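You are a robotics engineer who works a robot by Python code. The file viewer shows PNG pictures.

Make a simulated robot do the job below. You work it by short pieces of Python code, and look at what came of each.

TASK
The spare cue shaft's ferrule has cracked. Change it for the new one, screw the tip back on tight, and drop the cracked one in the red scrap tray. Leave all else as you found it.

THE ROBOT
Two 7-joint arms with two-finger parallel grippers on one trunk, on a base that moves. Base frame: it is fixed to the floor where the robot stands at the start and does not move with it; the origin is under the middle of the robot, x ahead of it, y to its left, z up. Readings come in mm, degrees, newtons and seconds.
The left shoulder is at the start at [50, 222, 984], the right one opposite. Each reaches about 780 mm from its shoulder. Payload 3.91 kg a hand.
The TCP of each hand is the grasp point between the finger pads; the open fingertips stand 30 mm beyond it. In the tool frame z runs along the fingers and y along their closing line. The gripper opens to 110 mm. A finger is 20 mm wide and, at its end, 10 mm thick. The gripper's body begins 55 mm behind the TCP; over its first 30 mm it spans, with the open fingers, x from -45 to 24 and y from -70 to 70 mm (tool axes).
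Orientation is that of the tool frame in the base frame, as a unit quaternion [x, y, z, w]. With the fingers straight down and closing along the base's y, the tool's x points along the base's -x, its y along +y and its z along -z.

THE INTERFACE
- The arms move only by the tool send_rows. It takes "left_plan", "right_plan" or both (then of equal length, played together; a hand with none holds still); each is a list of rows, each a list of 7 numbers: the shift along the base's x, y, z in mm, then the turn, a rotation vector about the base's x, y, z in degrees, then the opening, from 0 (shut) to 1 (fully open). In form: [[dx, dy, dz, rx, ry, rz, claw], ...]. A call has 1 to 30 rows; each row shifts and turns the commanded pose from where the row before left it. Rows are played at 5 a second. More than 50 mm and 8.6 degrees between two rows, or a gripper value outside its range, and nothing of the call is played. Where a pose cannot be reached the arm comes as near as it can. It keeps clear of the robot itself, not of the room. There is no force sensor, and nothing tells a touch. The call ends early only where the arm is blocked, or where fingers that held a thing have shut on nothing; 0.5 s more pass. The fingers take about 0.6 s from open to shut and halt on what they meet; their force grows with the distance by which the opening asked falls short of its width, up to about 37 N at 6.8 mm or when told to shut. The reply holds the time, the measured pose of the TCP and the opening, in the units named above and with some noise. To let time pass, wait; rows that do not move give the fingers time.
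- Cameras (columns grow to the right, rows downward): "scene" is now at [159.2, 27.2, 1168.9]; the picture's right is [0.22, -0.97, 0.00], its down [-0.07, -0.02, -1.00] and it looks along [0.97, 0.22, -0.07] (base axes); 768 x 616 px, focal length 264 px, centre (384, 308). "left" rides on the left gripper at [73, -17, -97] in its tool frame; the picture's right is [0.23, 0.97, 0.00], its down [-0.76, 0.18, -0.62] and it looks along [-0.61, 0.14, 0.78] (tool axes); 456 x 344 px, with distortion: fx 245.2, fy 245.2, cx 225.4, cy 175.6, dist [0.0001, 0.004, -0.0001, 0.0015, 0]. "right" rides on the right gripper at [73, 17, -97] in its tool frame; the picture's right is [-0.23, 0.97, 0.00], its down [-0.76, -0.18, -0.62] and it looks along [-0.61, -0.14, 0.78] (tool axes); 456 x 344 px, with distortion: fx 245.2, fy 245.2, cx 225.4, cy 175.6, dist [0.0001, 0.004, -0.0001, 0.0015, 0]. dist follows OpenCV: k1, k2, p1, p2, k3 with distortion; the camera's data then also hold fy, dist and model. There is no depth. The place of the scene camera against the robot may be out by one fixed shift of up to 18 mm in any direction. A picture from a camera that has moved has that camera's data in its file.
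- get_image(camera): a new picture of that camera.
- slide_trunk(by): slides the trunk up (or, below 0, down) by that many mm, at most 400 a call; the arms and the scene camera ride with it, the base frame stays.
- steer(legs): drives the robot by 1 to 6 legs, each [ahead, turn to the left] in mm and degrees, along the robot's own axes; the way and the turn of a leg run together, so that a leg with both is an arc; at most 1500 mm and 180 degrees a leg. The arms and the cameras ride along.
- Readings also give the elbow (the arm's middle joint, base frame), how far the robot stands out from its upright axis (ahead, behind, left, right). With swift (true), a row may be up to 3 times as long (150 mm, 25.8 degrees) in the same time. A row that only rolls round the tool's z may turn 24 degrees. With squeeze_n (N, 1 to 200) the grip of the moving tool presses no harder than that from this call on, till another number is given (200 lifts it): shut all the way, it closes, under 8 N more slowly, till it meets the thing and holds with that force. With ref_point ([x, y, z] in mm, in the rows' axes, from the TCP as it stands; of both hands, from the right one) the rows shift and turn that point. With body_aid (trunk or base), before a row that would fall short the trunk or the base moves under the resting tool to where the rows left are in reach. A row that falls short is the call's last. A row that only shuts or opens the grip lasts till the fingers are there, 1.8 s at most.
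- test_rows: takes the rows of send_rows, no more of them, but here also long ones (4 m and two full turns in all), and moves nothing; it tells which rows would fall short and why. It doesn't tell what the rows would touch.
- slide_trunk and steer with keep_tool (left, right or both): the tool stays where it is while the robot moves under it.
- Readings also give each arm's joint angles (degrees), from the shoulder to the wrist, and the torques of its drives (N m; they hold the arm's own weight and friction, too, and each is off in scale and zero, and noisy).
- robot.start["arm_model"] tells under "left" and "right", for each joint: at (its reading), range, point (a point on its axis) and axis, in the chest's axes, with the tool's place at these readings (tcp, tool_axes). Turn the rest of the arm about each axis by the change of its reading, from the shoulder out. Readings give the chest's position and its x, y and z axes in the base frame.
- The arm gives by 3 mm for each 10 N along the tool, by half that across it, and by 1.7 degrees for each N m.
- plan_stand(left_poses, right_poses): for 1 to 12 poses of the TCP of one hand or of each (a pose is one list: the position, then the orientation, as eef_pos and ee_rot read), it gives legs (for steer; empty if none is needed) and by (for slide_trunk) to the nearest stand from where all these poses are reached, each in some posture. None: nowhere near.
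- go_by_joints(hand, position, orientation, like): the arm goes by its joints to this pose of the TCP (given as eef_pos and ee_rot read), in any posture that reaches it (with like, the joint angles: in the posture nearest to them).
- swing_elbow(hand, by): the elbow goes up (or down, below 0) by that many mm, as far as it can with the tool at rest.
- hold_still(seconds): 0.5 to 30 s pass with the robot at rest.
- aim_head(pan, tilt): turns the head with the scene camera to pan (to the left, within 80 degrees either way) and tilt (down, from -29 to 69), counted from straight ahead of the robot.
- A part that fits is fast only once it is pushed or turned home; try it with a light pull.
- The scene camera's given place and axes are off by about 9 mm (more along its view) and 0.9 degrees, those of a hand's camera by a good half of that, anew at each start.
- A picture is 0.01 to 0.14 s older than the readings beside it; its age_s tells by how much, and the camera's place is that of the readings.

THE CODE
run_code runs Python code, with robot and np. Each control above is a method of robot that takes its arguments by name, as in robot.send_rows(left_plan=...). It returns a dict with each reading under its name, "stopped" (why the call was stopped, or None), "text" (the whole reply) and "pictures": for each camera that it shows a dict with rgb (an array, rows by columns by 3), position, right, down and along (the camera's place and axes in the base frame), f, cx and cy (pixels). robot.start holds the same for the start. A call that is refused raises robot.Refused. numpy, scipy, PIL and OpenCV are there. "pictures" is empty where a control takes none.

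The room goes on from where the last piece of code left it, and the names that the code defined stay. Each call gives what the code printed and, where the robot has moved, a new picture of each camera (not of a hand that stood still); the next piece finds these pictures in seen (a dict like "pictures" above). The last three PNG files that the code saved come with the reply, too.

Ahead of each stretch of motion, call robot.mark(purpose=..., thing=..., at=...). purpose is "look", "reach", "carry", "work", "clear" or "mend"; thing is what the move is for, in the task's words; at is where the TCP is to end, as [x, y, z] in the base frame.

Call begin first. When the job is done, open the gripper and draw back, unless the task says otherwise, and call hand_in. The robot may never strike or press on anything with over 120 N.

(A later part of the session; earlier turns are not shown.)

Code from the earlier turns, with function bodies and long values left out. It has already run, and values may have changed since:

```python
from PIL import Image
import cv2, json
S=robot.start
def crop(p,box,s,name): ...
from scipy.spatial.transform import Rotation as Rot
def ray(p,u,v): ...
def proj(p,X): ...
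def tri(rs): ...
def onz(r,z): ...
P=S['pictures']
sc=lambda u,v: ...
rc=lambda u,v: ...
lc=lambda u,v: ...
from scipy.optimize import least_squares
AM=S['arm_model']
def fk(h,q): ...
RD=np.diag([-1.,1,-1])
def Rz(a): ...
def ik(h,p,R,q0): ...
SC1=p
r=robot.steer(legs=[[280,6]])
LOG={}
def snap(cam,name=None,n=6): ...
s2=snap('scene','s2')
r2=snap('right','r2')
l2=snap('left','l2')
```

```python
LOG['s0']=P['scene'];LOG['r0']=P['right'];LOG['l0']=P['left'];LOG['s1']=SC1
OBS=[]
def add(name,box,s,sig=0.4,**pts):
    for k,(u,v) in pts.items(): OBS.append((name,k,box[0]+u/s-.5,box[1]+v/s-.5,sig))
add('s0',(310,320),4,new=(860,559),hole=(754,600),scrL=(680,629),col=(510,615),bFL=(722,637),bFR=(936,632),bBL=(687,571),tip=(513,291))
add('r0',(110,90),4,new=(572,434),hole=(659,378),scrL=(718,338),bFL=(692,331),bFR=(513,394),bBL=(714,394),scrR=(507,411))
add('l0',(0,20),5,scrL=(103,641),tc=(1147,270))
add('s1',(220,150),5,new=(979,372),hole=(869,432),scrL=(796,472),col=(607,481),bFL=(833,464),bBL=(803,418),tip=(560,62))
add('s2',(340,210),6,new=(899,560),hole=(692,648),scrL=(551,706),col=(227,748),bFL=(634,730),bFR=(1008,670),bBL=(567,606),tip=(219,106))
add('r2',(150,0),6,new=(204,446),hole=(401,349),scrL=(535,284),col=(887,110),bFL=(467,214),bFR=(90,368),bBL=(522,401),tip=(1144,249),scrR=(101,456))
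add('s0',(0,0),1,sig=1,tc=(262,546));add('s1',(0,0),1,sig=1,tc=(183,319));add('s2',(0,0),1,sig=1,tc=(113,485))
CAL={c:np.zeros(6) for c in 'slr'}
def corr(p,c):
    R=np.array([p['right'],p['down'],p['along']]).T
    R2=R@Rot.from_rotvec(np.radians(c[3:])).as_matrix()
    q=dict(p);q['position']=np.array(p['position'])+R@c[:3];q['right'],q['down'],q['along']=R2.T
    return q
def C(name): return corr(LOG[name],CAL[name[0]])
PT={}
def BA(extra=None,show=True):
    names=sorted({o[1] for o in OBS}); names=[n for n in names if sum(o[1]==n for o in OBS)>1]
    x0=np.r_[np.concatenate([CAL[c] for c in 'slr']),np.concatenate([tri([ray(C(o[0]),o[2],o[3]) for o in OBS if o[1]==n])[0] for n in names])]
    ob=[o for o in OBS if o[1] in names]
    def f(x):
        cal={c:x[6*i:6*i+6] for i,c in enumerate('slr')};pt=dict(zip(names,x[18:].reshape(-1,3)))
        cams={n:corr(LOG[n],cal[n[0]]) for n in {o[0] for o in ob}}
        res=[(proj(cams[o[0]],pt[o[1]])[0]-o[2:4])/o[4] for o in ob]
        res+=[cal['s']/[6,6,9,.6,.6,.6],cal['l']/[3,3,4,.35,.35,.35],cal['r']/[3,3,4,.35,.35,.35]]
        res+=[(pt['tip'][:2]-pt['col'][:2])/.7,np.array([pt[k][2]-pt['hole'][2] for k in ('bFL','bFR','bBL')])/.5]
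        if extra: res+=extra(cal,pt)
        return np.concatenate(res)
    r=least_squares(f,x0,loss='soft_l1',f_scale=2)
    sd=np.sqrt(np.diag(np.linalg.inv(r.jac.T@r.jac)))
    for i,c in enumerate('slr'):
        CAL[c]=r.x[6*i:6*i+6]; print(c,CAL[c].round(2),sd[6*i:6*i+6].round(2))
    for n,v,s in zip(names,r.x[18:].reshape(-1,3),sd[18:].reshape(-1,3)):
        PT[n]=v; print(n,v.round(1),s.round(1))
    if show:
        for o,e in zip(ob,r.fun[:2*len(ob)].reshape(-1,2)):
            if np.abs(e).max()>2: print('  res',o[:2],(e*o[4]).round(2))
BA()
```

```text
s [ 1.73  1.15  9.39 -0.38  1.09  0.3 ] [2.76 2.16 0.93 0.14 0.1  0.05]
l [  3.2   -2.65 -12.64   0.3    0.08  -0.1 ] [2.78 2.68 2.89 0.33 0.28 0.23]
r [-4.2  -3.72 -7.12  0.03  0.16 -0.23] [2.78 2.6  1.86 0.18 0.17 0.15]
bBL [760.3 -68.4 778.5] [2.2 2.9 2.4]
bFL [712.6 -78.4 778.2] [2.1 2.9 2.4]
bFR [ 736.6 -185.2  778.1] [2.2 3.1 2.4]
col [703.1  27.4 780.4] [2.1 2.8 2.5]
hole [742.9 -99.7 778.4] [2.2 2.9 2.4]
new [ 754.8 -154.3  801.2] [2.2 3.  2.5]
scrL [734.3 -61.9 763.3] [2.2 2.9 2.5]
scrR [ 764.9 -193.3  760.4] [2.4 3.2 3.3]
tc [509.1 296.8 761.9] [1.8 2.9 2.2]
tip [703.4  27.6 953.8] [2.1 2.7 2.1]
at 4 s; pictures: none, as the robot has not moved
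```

```python
ST=r
def yaw_of(q):
    R=Rot.from_quat(q).as_matrix()@RD.T
    return Rot.from_matrix(R).as_euler('zyx',degrees=True)
CMD={'left':np.r_[r['left_eef_pos'],5.96,110.],'right':np.r_[r['right_eef_pos'],5.96,110.]}
HIST=[]
def show(r,hs=('left','right')):
    print('t',r['t'],'stopped',r['stopped'],'chest',r['chest position'])
    for h in hs:
        print(h,r[h+'_eef_pos'],'ypr',yaw_of(r[h+'_ee_rot']).round(2),'w',r[h+'_width'],'cmd',CMD[h].round(1)); print('   q',r[h+'_joint angles'],'tau',r[h+'_joint torques'])
def ease(n):
    t=np.arange(n+1)/n
    return t if n<4 else 0.5*t+0.5*(3*t*t-2*t**3)
def line(a,b,n,e=True):
    s=ease(n) if e else np.arange(n+1)/n
    return [np.array(a,float)+(np.array(b,float)-a)*k for k in s[1:]]
def torows(h,path):
    rows=[];c=CMD[h]
    for w in path:
        d=w-c;rows.append([float(d[0]),float(d[1]),float(d[2]),0.,0.,float(d[3]),float(np.clip(w[4]/110,0,1))]);c=w
    return rows
def play(left=None,right=None,test=False,quiet=False,**kw):
    global ST
    a={}
    if left is not None:a['left_plan']=torows('left',left)
    if right is not None:a['right_plan']=torows('right',right)
    if test: print(robot.test_rows(**a)['text']);return
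    r=robot.send_rows(**a,**kw)
    if left is not None:CMD['left']=np.array(left[-1],float)
    if right is not None:CMD['right']=np.array(right[-1],float)
    ST=r;HIST.append(({k:v.copy() for k,v in CMD.items()},{k:v for k,v in r.items() if k!='pictures'}))
    if not quiet or r['stopped']: show(r,[h for h,x in (('left',left),('right',right)) if x is not None])
    return r
Lp=line(CMD['left'],[709,90,1020,-38,45],9)
Rp=line(CMD['right'],[730,-205,1030,6,110],9)
play(Lp,Rp,test=True)
robot.mark(purpose='reach',thing='cue tip',at=[704,28,974])
r=play(Lp,Rp)
print(r['text'])
```

```text
every row is in reach
t 5.9 stopped None chest [278.2, 15.2, 984.2]
left [709.9, 88.4, 1018.2] ypr [-37.92  -0.     0.36] w 45.0 cmd [ 709.   90. 1020.  -38.   45.]
   q [123.2, 13.1, -94.5, 75.1, -59.5, 101.3, -160.2] tau [15.2, 2.94, 6.95, -1.98, 0.11, 0.0, 0.3]
right [729.8, -204.4, 1028.8] ypr [ 5.96 -0.01 -0.11] w 109.8 cmd [ 730. -205. 1030.    6.  110.]
   q [134.4, 47.8, -108.0, 88.8, -61.1, 106.3, -139.5] tau [11.08, -4.0, 5.42, -2.64, 0.03, 0.04, -0.04]
t: 5.9
left_eef_pos: [709.9, 88.4, 1018.2]
left_ee_rot: [0.325, 0.946, 0.003, -0.001]
left_width: 45.0
left_joint angles: [123.2, 13.1, -94.5, 75.1, -59.5, 101.3, -160.2]
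left_joint torques: [15.2, 2.94, 6.95, -1.98, 0.11, 0.0, 0.3]
left_elbow: [544.5, 316.6, 1140.9]
right_eef_pos: [729.8, -204.4, 1028.8]
right_ee_rot: [-0.052, 0.999, -0.001, 0.0]
right_width: 109.8
right_joint angles: [134.4, 47.8, -108.0, 88.8, -61.1, 106.3, -139.5]
right_joint torques: [11.08, -4.0, 5.42, -2.64, 0.03, 0.04, -0.04]
right_elbow: [533.5, -389.3, 1132.5]
left joints allow a turn about the tool's z of: [10.0, -360.0]
right joints allow a turn about the tool's z of: [320.0, -30.0]
trunk travel left (down, up): [-226.0, 256.0]
robot x, y, heading: [277.4, 15.1, 6.0]
stands out: [493.0, 293.0, 333.0, 500.0]
chest position: [278.2, 15.2, 984.2]
chest axes: [[0.9944, 0.1056, 0.0], [-0.1056, 0.9944, 0.0001], [0.0, -0.0001, 1.0]]
head pan, tilt: [-5.0, 41.9]
at 6 s; pictures: scene, right, left
```

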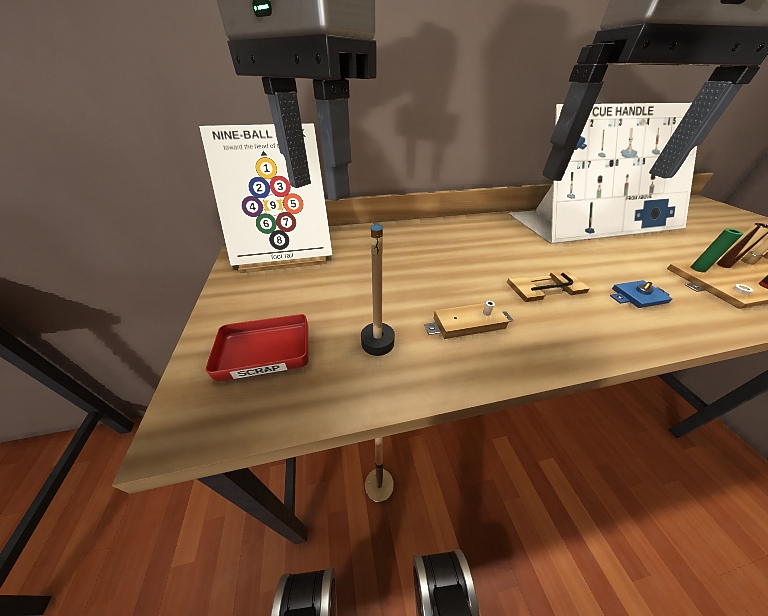

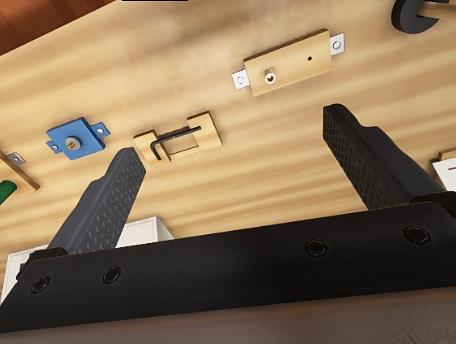

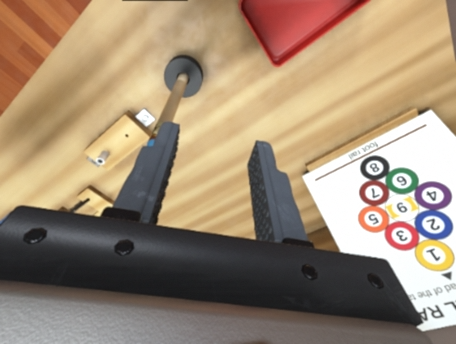

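```python
s3=snap('scene','s3');r3=snap('right','r3');l3=snap('left','l3')
for n in ('s3','r3','l3'): LOG[n]['st']=HIST[-1][1]; print(LOG[n]['position'],seen[{'s':'scene','r':'right','l':'left'}[n[0]]]['position'])
crop(l3,(70,40,310,240),6,'a.png')
crop(r3,(215,0,456,130),6,'b.png')
crop(s3,(250,70,400,260),7,'c.png')
```

```text
[ 424.5   21.2 1089.9] [ 424.5   21.2 1089.9]
[ 656.6 -196.8 1126.1] [ 656.6 -196.8 1126.1]
[ 642.1  118.9 1117.5] [ 642.1  118.9 1117.5]
at 6 s; pictures: a.png, b.png, c.png
```

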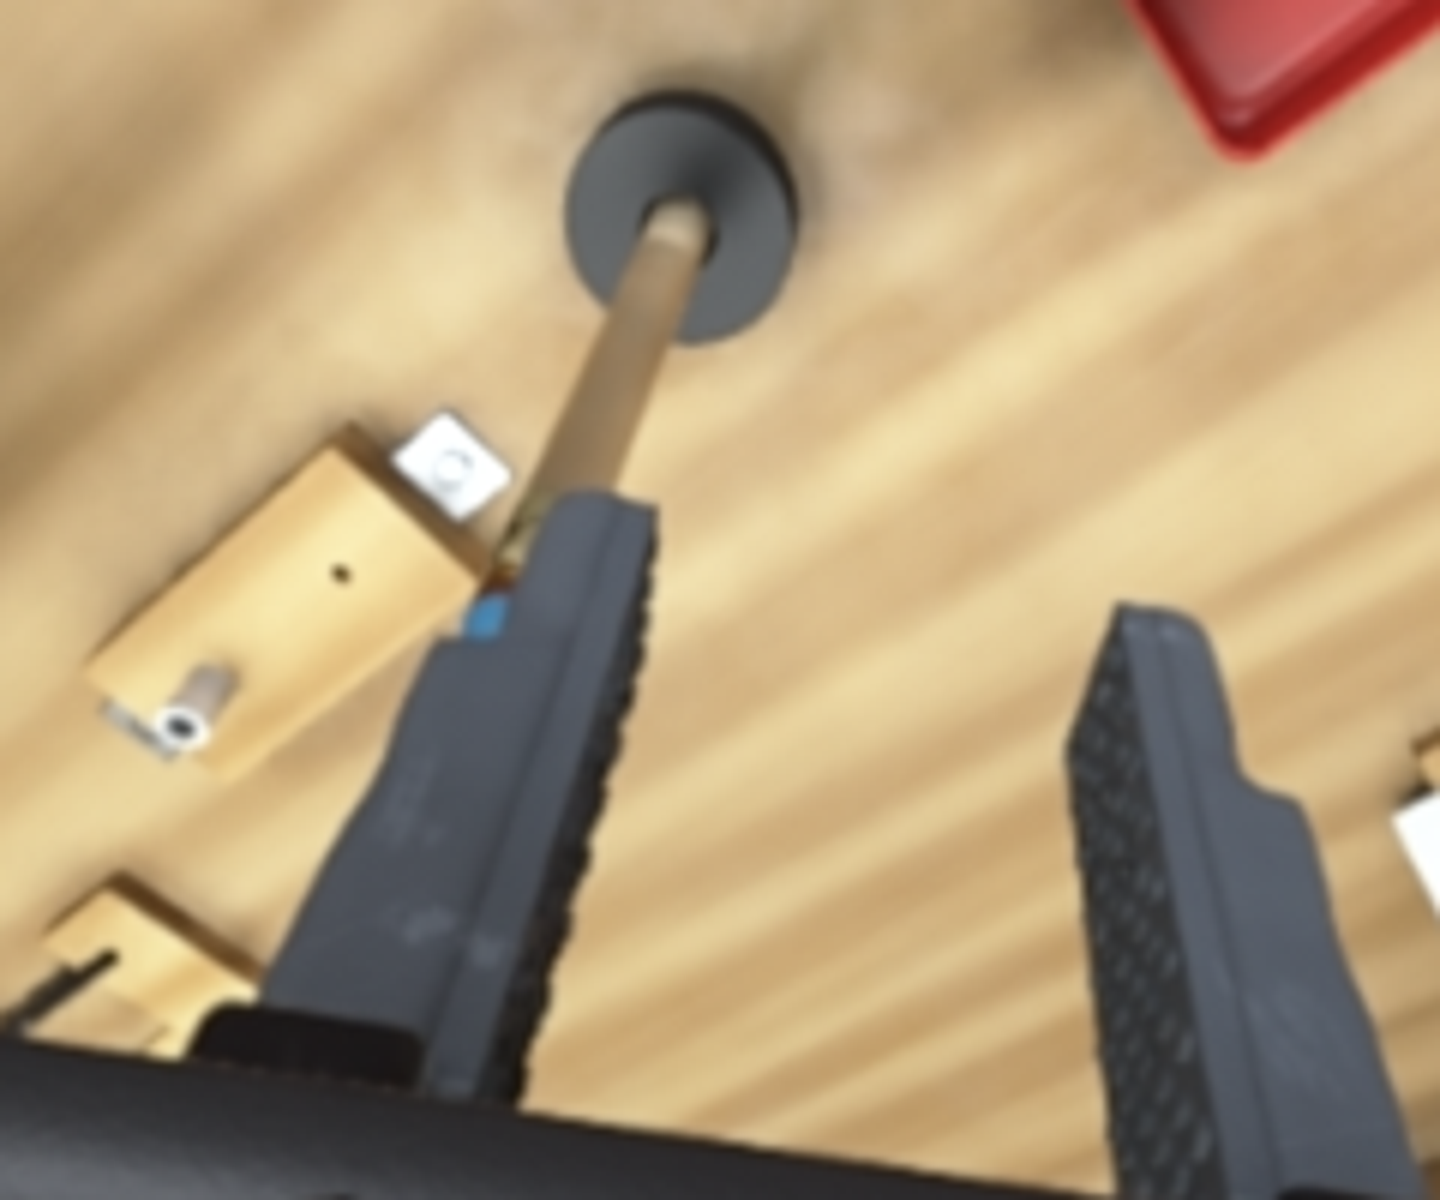

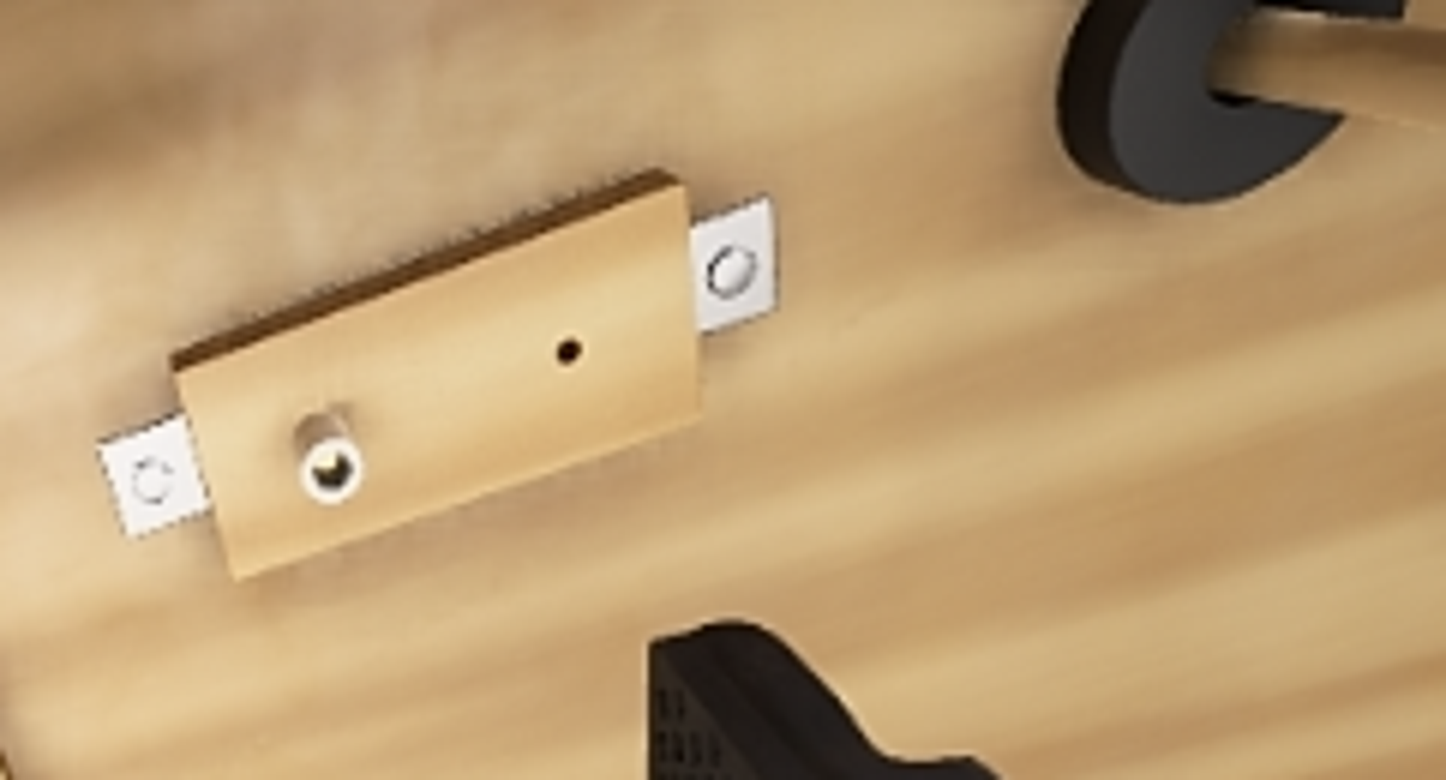

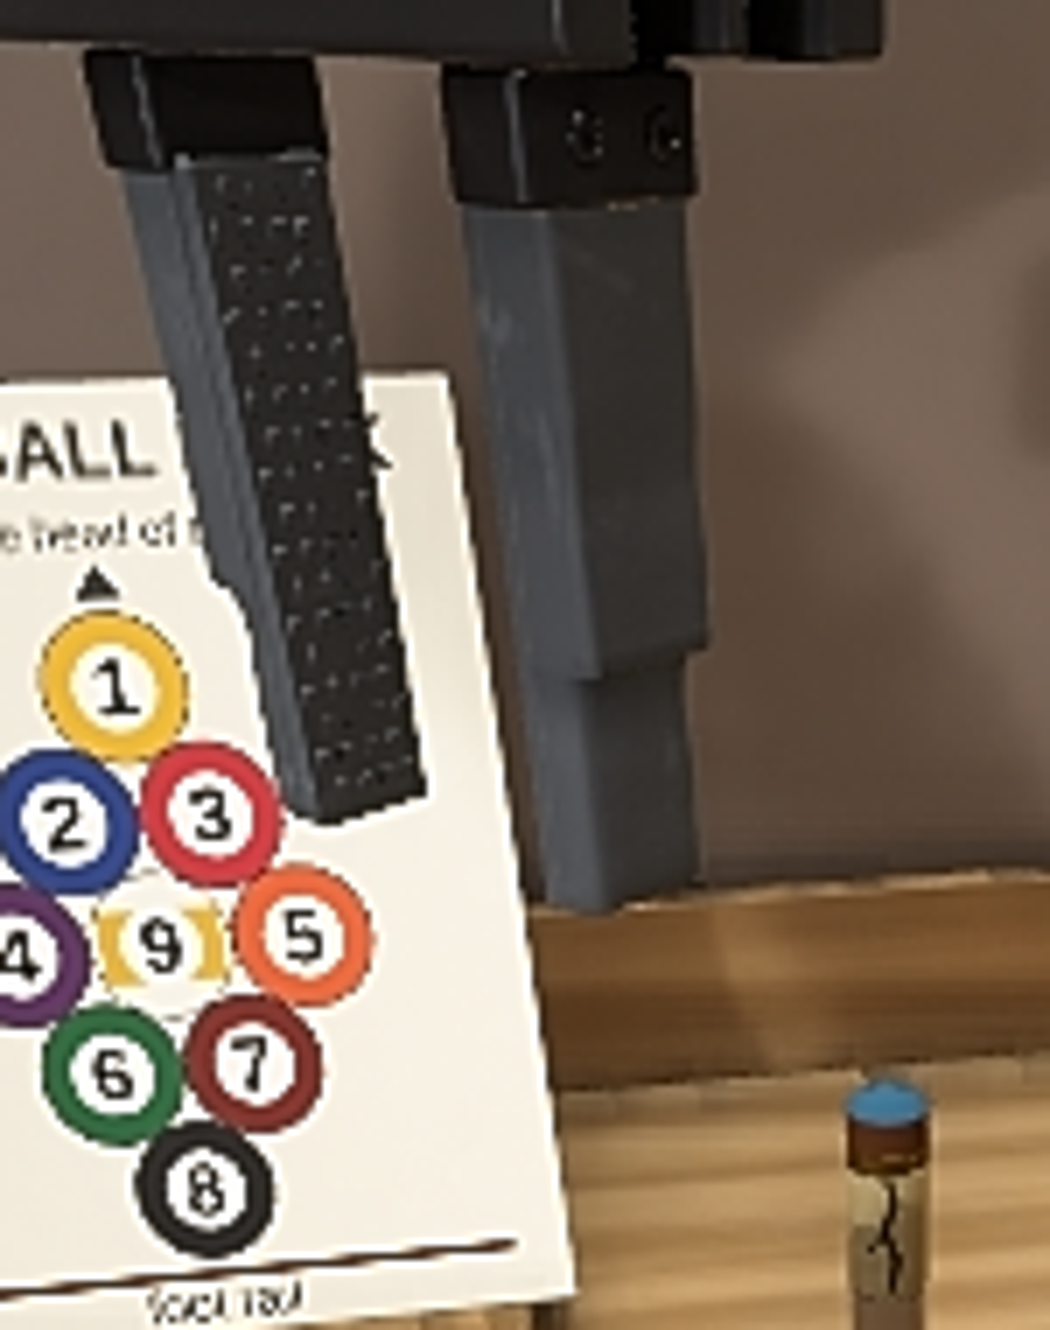

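```python
def toolpose(st,h): return np.array(st[h+'_eef_pos'],float),Rot.from_quat(st[h+'_ee_rot']).as_matrix()
for n in ('s0','r0','l0'): LOG[n]['st']=S
for n,h in (('l0','left'),('l3','left'),('r0','right'),('r3','right')):
    t,R=toolpose(LOG[n]['st'],h);print(n,(R.T@(LOG[n]['position']-t)).round(2),(R.T@LOG[n]['along']).round(4),(R.T@LOG[n]['right']).round(4))
crop(l2,(90,95,340,195),6,'a.png')
crop(r3,(100,90,360,190),6,'b.png')
crop(s3,(535,130,700,200),8,'c.png')
```

```text
l0 [ 73.87 -17.05 -96.4 ] [-0.6067  0.1441  0.7818] [ 2.299e-01  9.731e-01 -9.000e-04]
l3 [ 72.61 -17.11 -99.11] [-0.6087  0.1405  0.7809] [0.2275 0.9738 0.0021]
r0 [ 72.73  15.95 -97.2 ] [-0.6073 -0.1418  0.7817] [-2.268e-01  9.740e-01  5.000e-04]
r3 [ 72.03  14.96 -97.32] [-0.607  -0.1396  0.7823] [-0.2268  0.974  -0.002 ]
at 6 s; pictures: a.png, b.png, c.png
```

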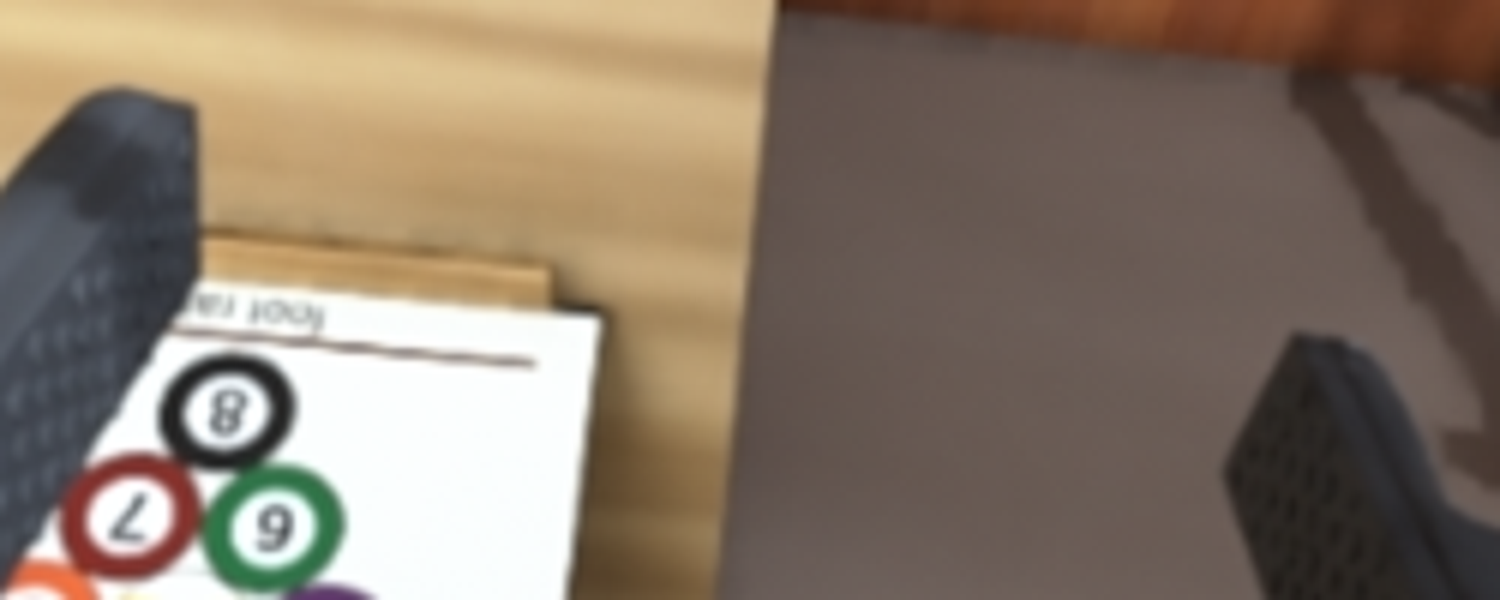

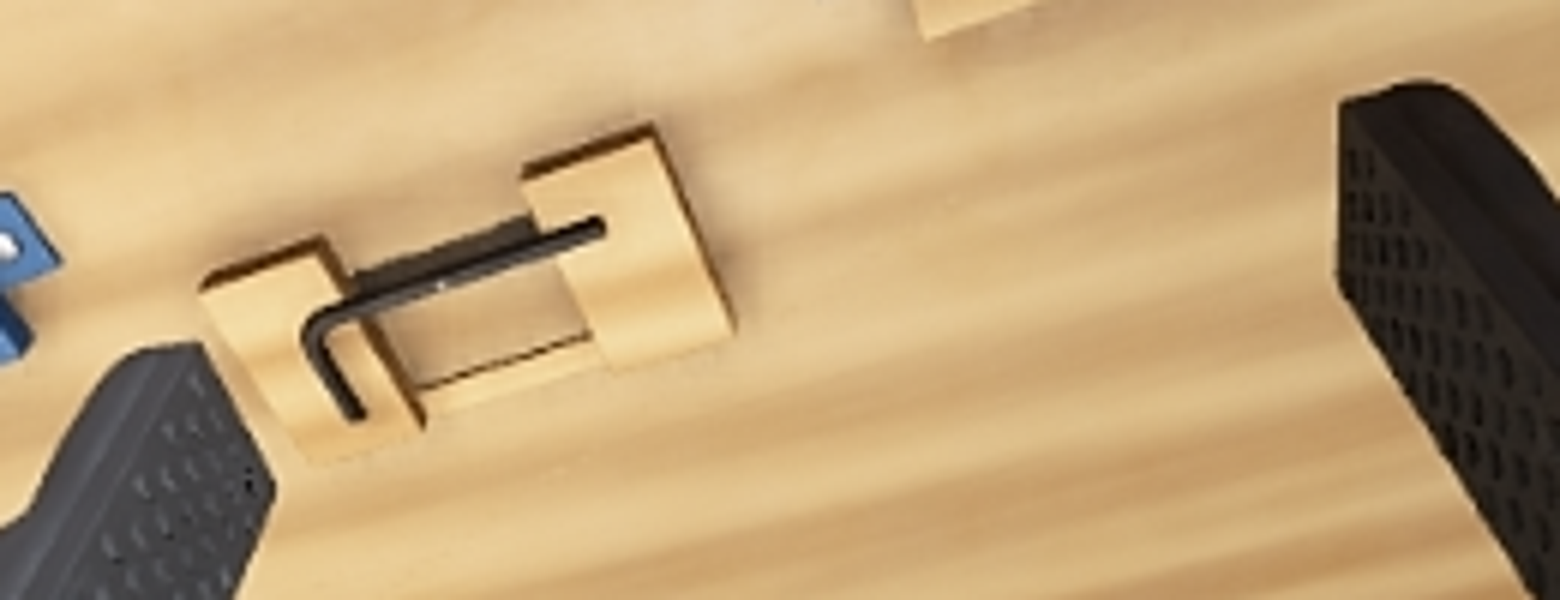

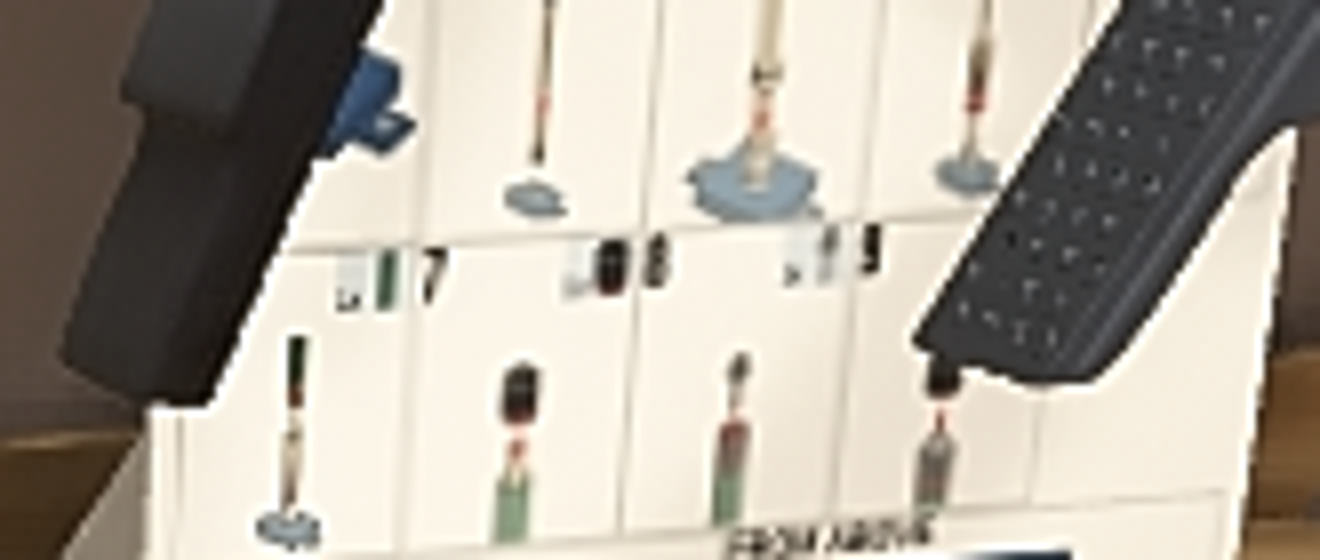

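```python
ST2={'left_eef_pos':[729.2,346.0,1061.8],'left_ee_rot':[-0.052,0.9986,0,0],'right_eef_pos':[727.5,-79.2,1110.9],'right_ee_rot':[-0.052,0.9986,-0.001,0]}
for n in ('s2','r2','l2'): LOG[n]['st']=ST2
LOG['s1']['st']=S
def mount(c):
    sg=-1 if c=='l' else 1
    al=np.array([-0.607,-sg*0.142,0.7818]);ri=np.array([-sg*0.228,0.9737,0]);al/=np.linalg.norm(al);ri-=al*(al@ri);ri/=np.linalg.norm(ri)
    p={k:v for k,v in LOG[c+'0'].items() if k in('f','fy','cx','cy','dist')}
    p.update(position=np.array([73,sg*17,-97.]),right=ri,down=np.cross(al,ri),along=al);return p
MN={c:mount(c) for c in 'lr'};HN={'l':'left','r':'right'}
USE_READ=True
def camof(n,cal):
    c=n[0]
    if c=='s' or not USE_READ: return corr({k:v for k,v in LOG[n].items() if k not in('rgb','f32')},cal[c])
    m=corr(MN[c],cal[c]);t,R=toolpose(LOG[n]['st'],HN[c])
    m['position']=t+R@m['position']
    for k in('right','down','along'):m[k]=R@m[k]
    return m
def C(n): return camof(n,CAL)
add('l3',(70,40),6,new=(181,727),hole=(341,573),scrL=(452,469),col=(679,224),bFL=(330,447),bFR=(86,668),bBL=(479,579))
add('r3',(215,0),6,new=(331,471),hole=(568,351),scrL=(731,271),scrR=(153,479),bFL=(685,184),bFR=(175,374),bBL=(701,416))
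FO=[]
def addf(name,hand,w,box,s,lst,sig=0.5):
    for sx,sy,u,v in lst: FO.append((name,hand,w,sx,sy,box[0]+u/s-.5,box[1]+v/s-.5,sig))
addf('l3','l',45,(70,40),6,[(1,1,1119,602),(-1,1,1064,750),(1,-1,657,507)])
addf('l2','l',110,(90,95),6,[(1,1,1294,332),(-1,1,1222,472),(1,-1,196,104),(-1,-1,200,280)])
addf('r3','r',109.8,(100,90),6,[(1,1,1339,102),(-1,1,1337,285),(1,-1,201,342),(-1,-1,277,490)])
addf('s3','l',45,(250,70),7,[(1,1,326,825),(-1,1,427,795)])
addf('s3','r',109.8,(535,130),8,[(1,1,208,405),(-1,-1,910,346),(1,-1,1030,383)])
FP=np.array([10,30,0.])
def BA(skip=(),show=True,extra=None):
    global FP
    O=[o for o in OBS if o[0] not in skip]
    names=sorted({o[1] for o in O}); names=[n for n in names if sum(o[1]==n for o in O)>1]
    ob=[o for o in O if o[1] in names]
    x0=np.r_[np.concatenate([CAL[c] for c in 'slr']),FP,np.zeros(3),np.concatenate([tri([ray(C(o[0]),o[2],o[3]) for o in O if o[1]==n])[0] for n in names])]
    def f(x):
        cal={c:x[6*i:6*i+6] for i,c in enumerate('slr')};fp=x[18:21];od=x[21:24];pt=dict(zip(names,x[24:].reshape(-1,3)))
        cams={n:camof(n,cal) for n in {o[0] for o in ob}|{o[0] for o in FO}}
        res=[(proj(cams[o[0]],pt[o[1]] if o[0][1:] not in('0','1') else Rz(od[2])@pt[o[1]]+[od[0],od[1],0])[0]-o[2:4])/o[4] for o in ob]
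        for n,h,w,sx,sy,u,v,sig in FO:
            X=np.array([sx*fp[0],sy*(w/2+fp[2]),fp[1]])
            if n[0]==h: uv=proj(corr(MN[h],cal[h]),X)[0]
            else:
                t,R=toolpose(LOG[n]['st'],HN[h]);uv=proj(cams[n],t+R@X)[0]
            res.append((uv-[u,v])/sig)
        res+=[cal['s']/[8,8,10,.6,.6,.6],cal['l']/[3,3,4,.35,.35,.35],cal['r']/[3,3,4,.35,.35,.35],(fp-[10,30,0])/[1,.5,.5],od/[3,3,.3]]
        if 'tip' in pt: res+=[(pt['tip'][:2]-pt['col'][:2])/.7]
        res+=[np.array([pt[k][2]-pt['hole'][2] for k in ('bFL','bFR','bBL')])/.5]
        if extra: res+=extra(cal,pt)
        return np.concatenate(res)
    r=least_squares(f,x0,loss='soft_l1',f_scale=2)
    sd=np.sqrt(np.diag(np.linalg.inv(r.jac.T@r.jac)))
    print('cost',round(r.cost,1),'n',len(r.fun)-len(x0),'finger',r.x[18:21].round(2),'odo',r.x[21:24].round(2));FP=r.x[18:21]
    for i,c in enumerate('slr'):
        CAL[c]=r.x[6*i:6*i+6]; print(c,CAL[c].round(2),sd[6*i:6*i+6].round(2))
    for n,v,s in zip(names,r.x[24:].reshape(-1,3),sd[24:].reshape(-1,3)):
        PT[n]=v
        if n[0]!='b' and n[:3]!='scr': print(n,v.round(1),s.round(1))
    if show:
        for o,e in zip(ob+FO,r.fun[:2*len(ob+FO)].reshape(-1,2)):
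            if np.abs(e).max()>2: print('  res',o[:2] if len(o)==5 else o[:5],(e*o[-1]).round(2))
USE_READ=False;BA()
USE_READ=True;BA()
```

```text
cost 53.8 n 123 finger [ 9.59 28.91  0.99] odo [ 0.8  -0.58  0.02]
s [-3.12 -2.92 14.36 -0.77  1.14  0.29] [0.7  0.69 0.52 0.1  0.1  0.04]
l [ 5.86 -0.76 -7.62  0.12  0.16  0.07] [0.31 0.56 0.92 0.14 0.1  0.11]
r [-1.08  1.05 -1.24  0.3   0.31 -0.11] [0.34 0.53 0.83 0.1  0.09 0.07]
col [709.5  32.2 775.5] [0.7 0.4 1.3]
hole [749.1 -95.9 773.9] [0.7 0.5 1.1]
new [ 761.5 -151.   796.5] [0.6 0.5 1.2]
tc [513.3 302.3 759.3] [1.  1.  1.6]
tip [710.5  32.  950.5] [0.5 0.4 1. ]
  res ('s0', 'tip') [0.73 0.85]
  res ('r0', 'bBL') [ 0.51 -0.96]
  res ('l0', 'scrL') [0.   0.87]
  res ('s1', 'tip') [-0.26 -1.28]
  res ('s0', 'tc') [ 2.25 -0.62]
  res ('l3', 'scrL') [ 0.14 -0.88]
cost 74.6 n 123 finger [ 9.59 27.86  0.91] odo [ 1.97  0.76 -0.11]
s [-3.14 -2.61 14.47 -0.5   1.13  0.29] [0.71 0.78 0.6  0.1  0.1  0.04]
l [ 6.43 -1.3  -8.37 -0.32 -0.05 -0.03] [0.34 0.68 1.06 0.15 0.11 0.1 ]
r [-1.51  1.09 -1.81  0.1   0.44  0.17] [0.35 0.68 0.99 0.11 0.09 0.08]
col [709.9  32.5 777.7] [0.7 0.4 1.6]
hole [748.9 -94.8 776.8] [0.7 0.5 1.4]
new [ 761.  -149.7  799.3] [0.7 0.5 1.5]
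tc [514.6 301.3 760.7] [1.1 1.1 1.8]
tip [710.5  32.1 951.8] [0.6 0.4 1.2]
  res ('s0', 'tip') [0.98 1.26]
  res ('r0', 'bBL') [ 0.29 -0.96]
  res ('l0', 'scrL') [1.44 0.16]
  res ('s1', 'scrL') [-0.31 -0.8 ]
  res ('s0', 'tc') [ 3.45 -1.03]
  res ('l3', 'bFR') [-1.17  0.24]
  res ('r3', 'scrL') [-0.97 -0.16]
at 6 s; pictures: none, as the robot has not moved
```

```python
robot.mark(purpose='reach',thing='cue tip',at=[710.5,32,972])
r=play(line(CMD['left'],[710.5,32,995,-46,30],5))
def grab(tag,cams='sl'):
    for c in cams:
        p=snap({'s':'scene','r':'right','l':'left'}[c],c+tag);p['st']=HIST[-1][1];p['cmd']=HIST[-1][0]
        if c!='s':
            Rc=np.array([p['right'],p['down'],p['along']]).T;m=MN[c];Rm=np.array([m['right'],m['down'],m['along']]).T
            R=Rc@Rm.T;print(c,'tool from cam',(p['position']-R@m['position']).round(1),yaw_of(Rot.from_matrix(R).as_quat()).round(2))
grab('4')
crop(LOG['l4'],(90,0,330,200),6,'a.png')
crop(LOG['s4'],(335,170,420,265),12,'b.png')
```

```text
t 7.5 stopped None chest [278.2, 15.2, 984.2]
left [711.9, 30.9, 994.5] ypr [-45.79   0.19  -0.17] w 29.1 cmd [710.5  32.  995.  -46.   30. ]
   q [119.7, 4.5, -93.2, 70.8, -61.5, 98.8, -164.3] tau [15.77, 2.88, 6.97, -2.4, 0.13, 0.16, 0.24]
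l tool from cam [712.7  31.8 994.9] [-45.94   0.09  -0.11]
at 8 s; pictures: scene, left, a.png, b.png
```

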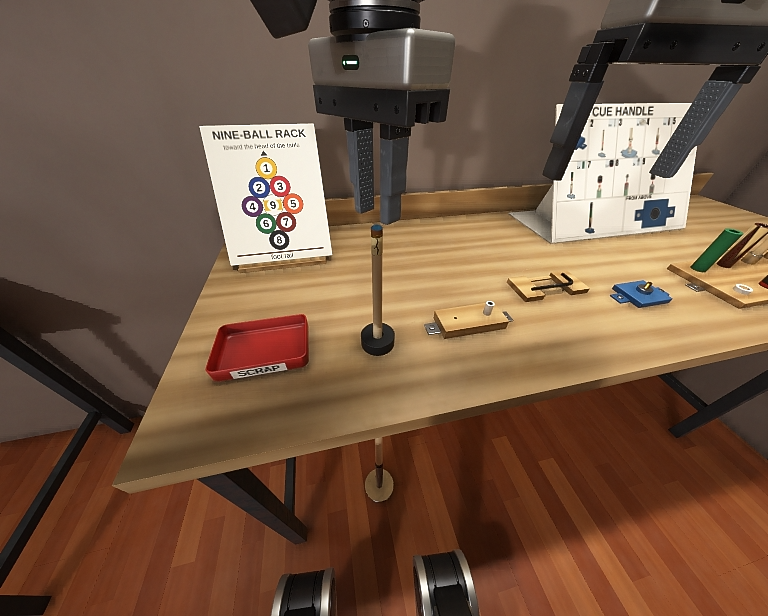

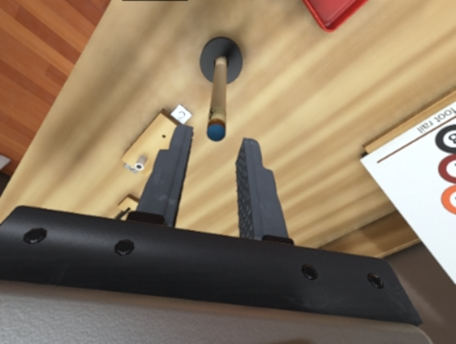

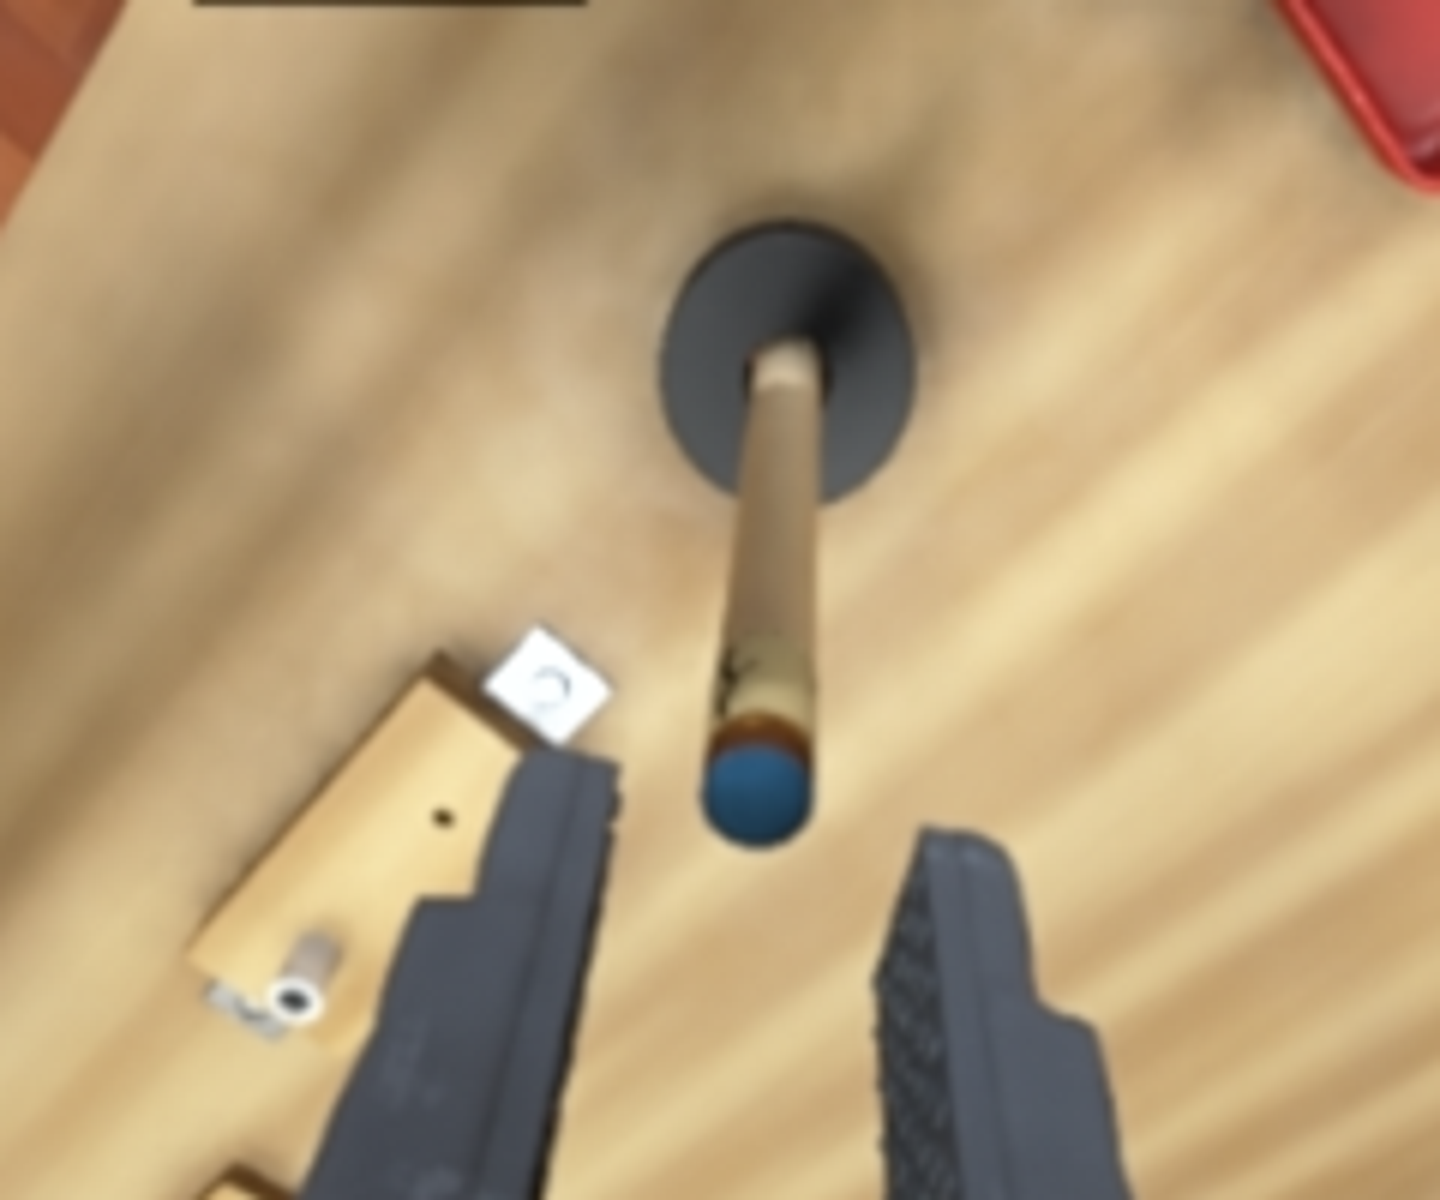

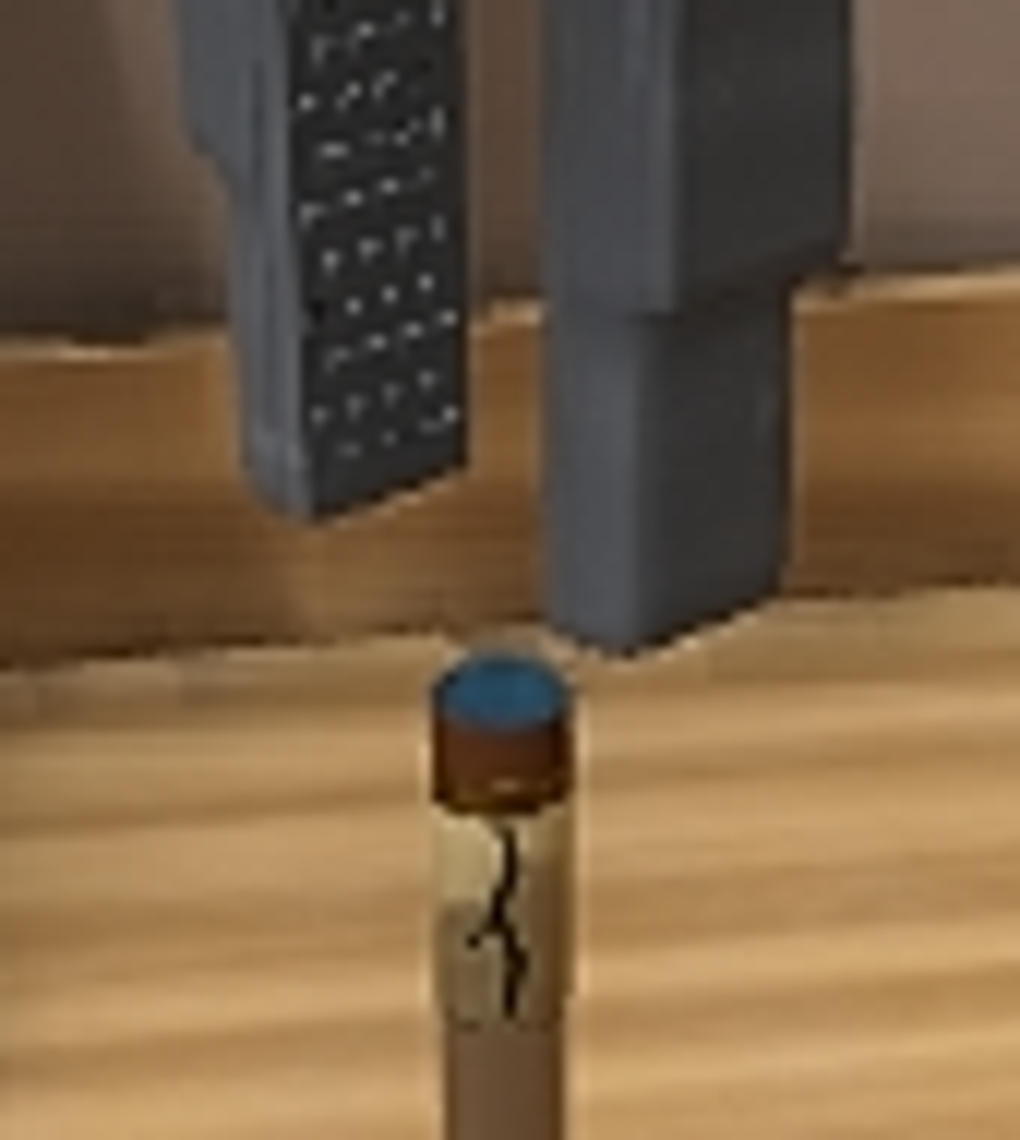

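```python
add('l4',(90,0),6,new=(295,1001),hole=(443,818),scrL=(549,688),col=(787,369),bFL=(424,678),bFR=(185,952),tip=(757,795))
add('s4',(335,170),12,tip=(503,695))
addf('l4','l',29.1,(90,0),6,[(1,1,921,826),(-1,1,872,978),(1,-1,620,764)])
addf('s4','l',29.1,(335,170),12,[(1,1,313,524),(-1,1,469,464),(1,-1,546,622)],sig=.3)
def camtool(n):
    p=LOG[n];c=n[0]
    Rc=np.array([p['right'],p['down'],p['along']]).T;m=MN[c];Rm=np.array([m['right'],m['down'],m['along']]).T
    R=Rot.from_matrix(Rc@Rm.T).as_matrix();return p['position']-R@m['position'],R
TP={}
def tp(n,d=None):
    t,R=camtool(n);d=TP.get(n,np.zeros(6)) if d is None else d
    return t+d[:3],Rot.from_rotvec(np.radians(d[3:])).as_matrix()@R
def camof(n,cal,d=None):
    c=n[0]
    if c=='s':
        src=n if n in('s0','s1','s2') else 's3'
        return corr({k:LOG[src][k] for k in('position','right','down','along','f','cx','cy')},cal[c])
    m=corr(MN[c],cal[c]);t,R=tp(n,d)
    m['position']=t+R@m['position']
    for k in('right','down','along'):m[k]=R@m[k]
    return m
def BA(skip=(),show=True,extra=None):
    global FP
    O=[o for o in OBS if o[0] not in skip]
    names=sorted({o[1] for o in O}); names=[n for n in names if len({o[0] if o[0][0]!='s' or o[0] in('s0','s1') else 's' for o in O if o[1]==n})>1]
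    ob=[o for o in O if o[1] in names]
    hv=sorted({o[0] for o in ob if o[0][0]!='s'}|{o[1]+o[0][1:] for o in FO if o[0][0]=='s'})
    k0=24+6*len(hv)
    x0=np.r_[np.concatenate([CAL[c] for c in 'slr']),FP,np.zeros(3),np.concatenate([TP.get(n,np.zeros(6)) for n in hv]),np.concatenate([tri([ray(C(o[0]),o[2],o[3]) for o in O if o[1]==n])[0] for n in names])]
    def f(x):
        cal={c:x[6*i:6*i+6] for i,c in enumerate('slr')};fp=x[18:21];od=x[21:24];dd=dict(zip(hv,x[24:k0].reshape(-1,6)));pt=dict(zip(names,x[k0:].reshape(-1,3)))
        cams={n:camof(n,cal,dd.get(n)) for n in {o[0] for o in ob}|{o[0] for o in FO}}
        res=[(proj(cams[o[0]],pt[o[1]] if o[0][1:] not in('0','1') else Rz(od[2])@pt[o[1]]+[od[0],od[1],0])[0]-o[2:4])/o[4] for o in ob]
        for n,h,w,sx,sy,u,v,sig in FO:
            X=np.array([sx*fp[0],sy*(w/2+fp[2]),fp[1]])
            if n[0]==h: uv=proj(corr(MN[h],cal[h]),X)[0]
            else:
                t,R=tp(h+n[1:],dd[h+n[1:]]);uv=proj(cams[n],t+R@X)[0]
            res.append((uv-[u,v])/sig)
        for n in hv:
            t,R=tp(n,dd[n]);t2,R2=toolpose(LOG[n]['st'],HN[n[0]])
            res+=[dd[n]/[.8,.8,.8,.12,.12,.12],(t-t2)/.9,np.degrees(Rot.from_matrix(R@R2.T).as_rotvec())/.2]
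        res+=[cal['s']/[8,8,10,.6,.6,.6],cal['l']/[3,3,4,.35,.35,.35],cal['r']/[3,3,4,.35,.35,.35],(fp-[10,30,0])/[1,.5,.5],od/[3,3,.3]]
        if 'tip' in pt: res+=[(pt['tip'][:2]-pt['col'][:2])/.5]
        res+=[np.array([pt[k][2]-pt['hole'][2] for k in ('bFL','bFR','bBL')])/.5]
        if extra: res+=extra(cal,pt)
        return np.concatenate(res)
    r=least_squares(f,x0,loss='soft_l1',f_scale=2,max_nfev=25)
    sd=np.sqrt(np.diag(np.linalg.inv(r.jac.T@r.jac)))
    print('cost',round(r.cost,1),'n',len(r.fun)-len(x0),'finger',r.x[18:21].round(2),'odo',r.x[21:24].round(2));FP=r.x[18:21]
    for i,c in enumerate('slr'):
        CAL[c]=r.x[6*i:6*i+6]; print(c,CAL[c].round(2),sd[6*i:6*i+6].round(2))
    for n,d in zip(hv,r.x[24:k0].reshape(-1,6)):
        TP[n]=d;t,R=tp(n);print(n,t.round(1),yaw_of(Rot.from_matrix(R).as_quat()).round(2),'d',d.round(2))
    for n,v,s in zip(names,r.x[k0:].reshape(-1,3),sd[k0:].reshape(-1,3)):
        PT[n]=v
        if n[0]!='b' and n[:3]!='scr': print(n,v.round(1),s.round(1))
    if show:
        for o,e in zip(ob+FO,r.fun[:2*len(ob+FO)].reshape(-1,2)):
            if np.abs(e).max()>2: print('  res',o[:2] if len(o)==5 else o[:5],(e*o[-1]).round(2))
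BA()
t,R=tp('l4');print('tip in tool',R.T@(PT['tip']-t),'world',PT['tip']-t)
def zfront(u,v,box,s,rad=7,cam='s4',c=None):
    c=PT['tip'] if c is None else c
    o,d=ray(C(cam),box[0]+u/s-.5,box[1]+v/s-.5);k=(np.linalg.norm(c[:2]-o[:2])-rad)/np.linalg.norm(d[:2]);return round((o+k*d)[2],1)
print([zfront(503,v,(335,170),12) for v in (728,783,815,1030)], 'dia',140/12/264.3*((PT['tip']-C('s4')['position'])@C('s4')['along']))
```

```text
cost 58.6 n 187 finger [ 9.59 29.55  0.86] odo [3.13 0.06 0.01]
s [-1.95 -1.73 13.51 -0.57  1.03  0.31] [0.8  0.88 0.54 0.11 0.12 0.05]
l [ 6.15 -2.13 -6.84 -0.22  0.07  0.01] [0.38 0.51 0.73 0.15 0.13 0.11]
r [-0.72 -0.24 -0.75 -0.05  0.19 -0.11] [0.47 0.52 0.67 0.14 0.14 0.1 ]
l0 [ 483.9  281.6 1061.6] [ 0.1  -0.02  0.09] d [ 0.34  0.51  0.39  0.03 -0.02  0.09]
l3 [ 710.    88.3 1019.5] [-37.97  -0.04   0.2 ] d [-0.23  0.51 -0.88 -0.02  0.   -0.02]
l4 [712.1  30.9 994.2] [-45.95   0.18  -0.13] d [-0.64 -0.89 -0.72 -0.02  0.09 -0.02]
r0 [ 438.1 -141.  1111.2] [-0.01 -0.01 -0.  ] d [-0.14  0.65 -0.04  0.04 -0.    0.03]
r2 [ 727.6  -78.9 1111.7] [5.97 0.01 0.  ] d [-0.67  0.36  0.28 -0.04  0.06 -0.02]
r3 [ 730.1 -206.4 1029.4] [ 5.97 -0.02 -0.06] d [-0.84 -0.31  0.35 -0.06 -0.05 -0.06]
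col [710.2  31.9 774.7] [0.7 0.5 1.3]
hole [750.3 -96.8 773. ] [0.8 0.7 1.3]
new [ 762.4 -151.9  795.9] [0.8 0.7 1.3]
tc [513.1 302.6 758.6] [1.1 1.2 1.9]
tip [710.5  31.6 950.6] [0.5 0.4 0.8]
  res ('r0', 'bBL') [ 0.43 -0.91]
  res ('s1', 'tip') [-0.23 -0.81]
  res ('s0', 'tc') [ 2.46 -1.29]
tip in tool [ 1.52409993 -0.47864477 43.55592377] world [ -1.54015851   0.66373087 -43.55293159]
[np.float64(950.8), np.float64(945.5), np.float64(942.3), np.float64(919.6)] dia 12.867416837956272
at 8 s; pictures: none, as the robot has not moved
```

```python
robot.mark(purpose='reach',thing='cue tip',at=[710.5,31.6,973.3])
r=play(line(CMD['left'],[709.2,32.6,974,-46,22],3))
grab('5')
def Cl(c='l'): return corr(MN[c],CAL[c])
def overlay(p,box,s,name,curves=(),pts=()):
    im=np.array(Image.fromarray(p['rgb']).crop(box).resize((int((box[2]-box[0])*s),int((box[3]-box[1])*s)),Image.BICUBIC))
    for uv,col in curves:
        q=((np.array(uv)+.5-box[:2])*s)
        for a in q: cv2.circle(im,(int(round(a[0])),int(round(a[1]))),1,col,-1)
    for uv,col in pts:
        a=((np.array(uv)+.5-box[:2])*s);cv2.drawMarker(im,(int(round(a[0])),int(round(a[1]))),col,cv2.MARKER_CROSS,10,1)
    Image.fromarray(im).save(name)
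def circ(c,r,n=36):
    a=np.linspace(0,2*np.pi,n,endpoint=False);return np.array(c)+np.c_[r*np.cos(a),r*np.sin(a),0*a]
overlay(LOG['l5'],(170,100,260,190),12,'a.png',[(proj(Cl(),circ([0,0,22.7],6.5)),(255,0,0))],[(proj(Cl(),[0,0,22.7])[0],(255,0,0))])
crop(LOG['s5'],(345,200,410,265),16,'b.png')
```

```text
t 8.6 stopped None chest [278.2, 15.2, 985.1]
left [710.0, 32.5, 974.0] ypr [-45.79   0.19  -0.17] w 22.1 cmd [709.2  32.6 974.  -46.   22. ]
   q [118.8, 5.7, -95.3, 74.5, -61.6, 95.5, -163.2] tau [16.43, 3.22, 7.29, -2.31, 0.09, 0.24, 0.22]
l tool from cam [711.3  33.3 973.7] [-4.592e+01  1.900e-01 -3.000e-02]
at 9 s; pictures: scene, left, a.png, b.png
```

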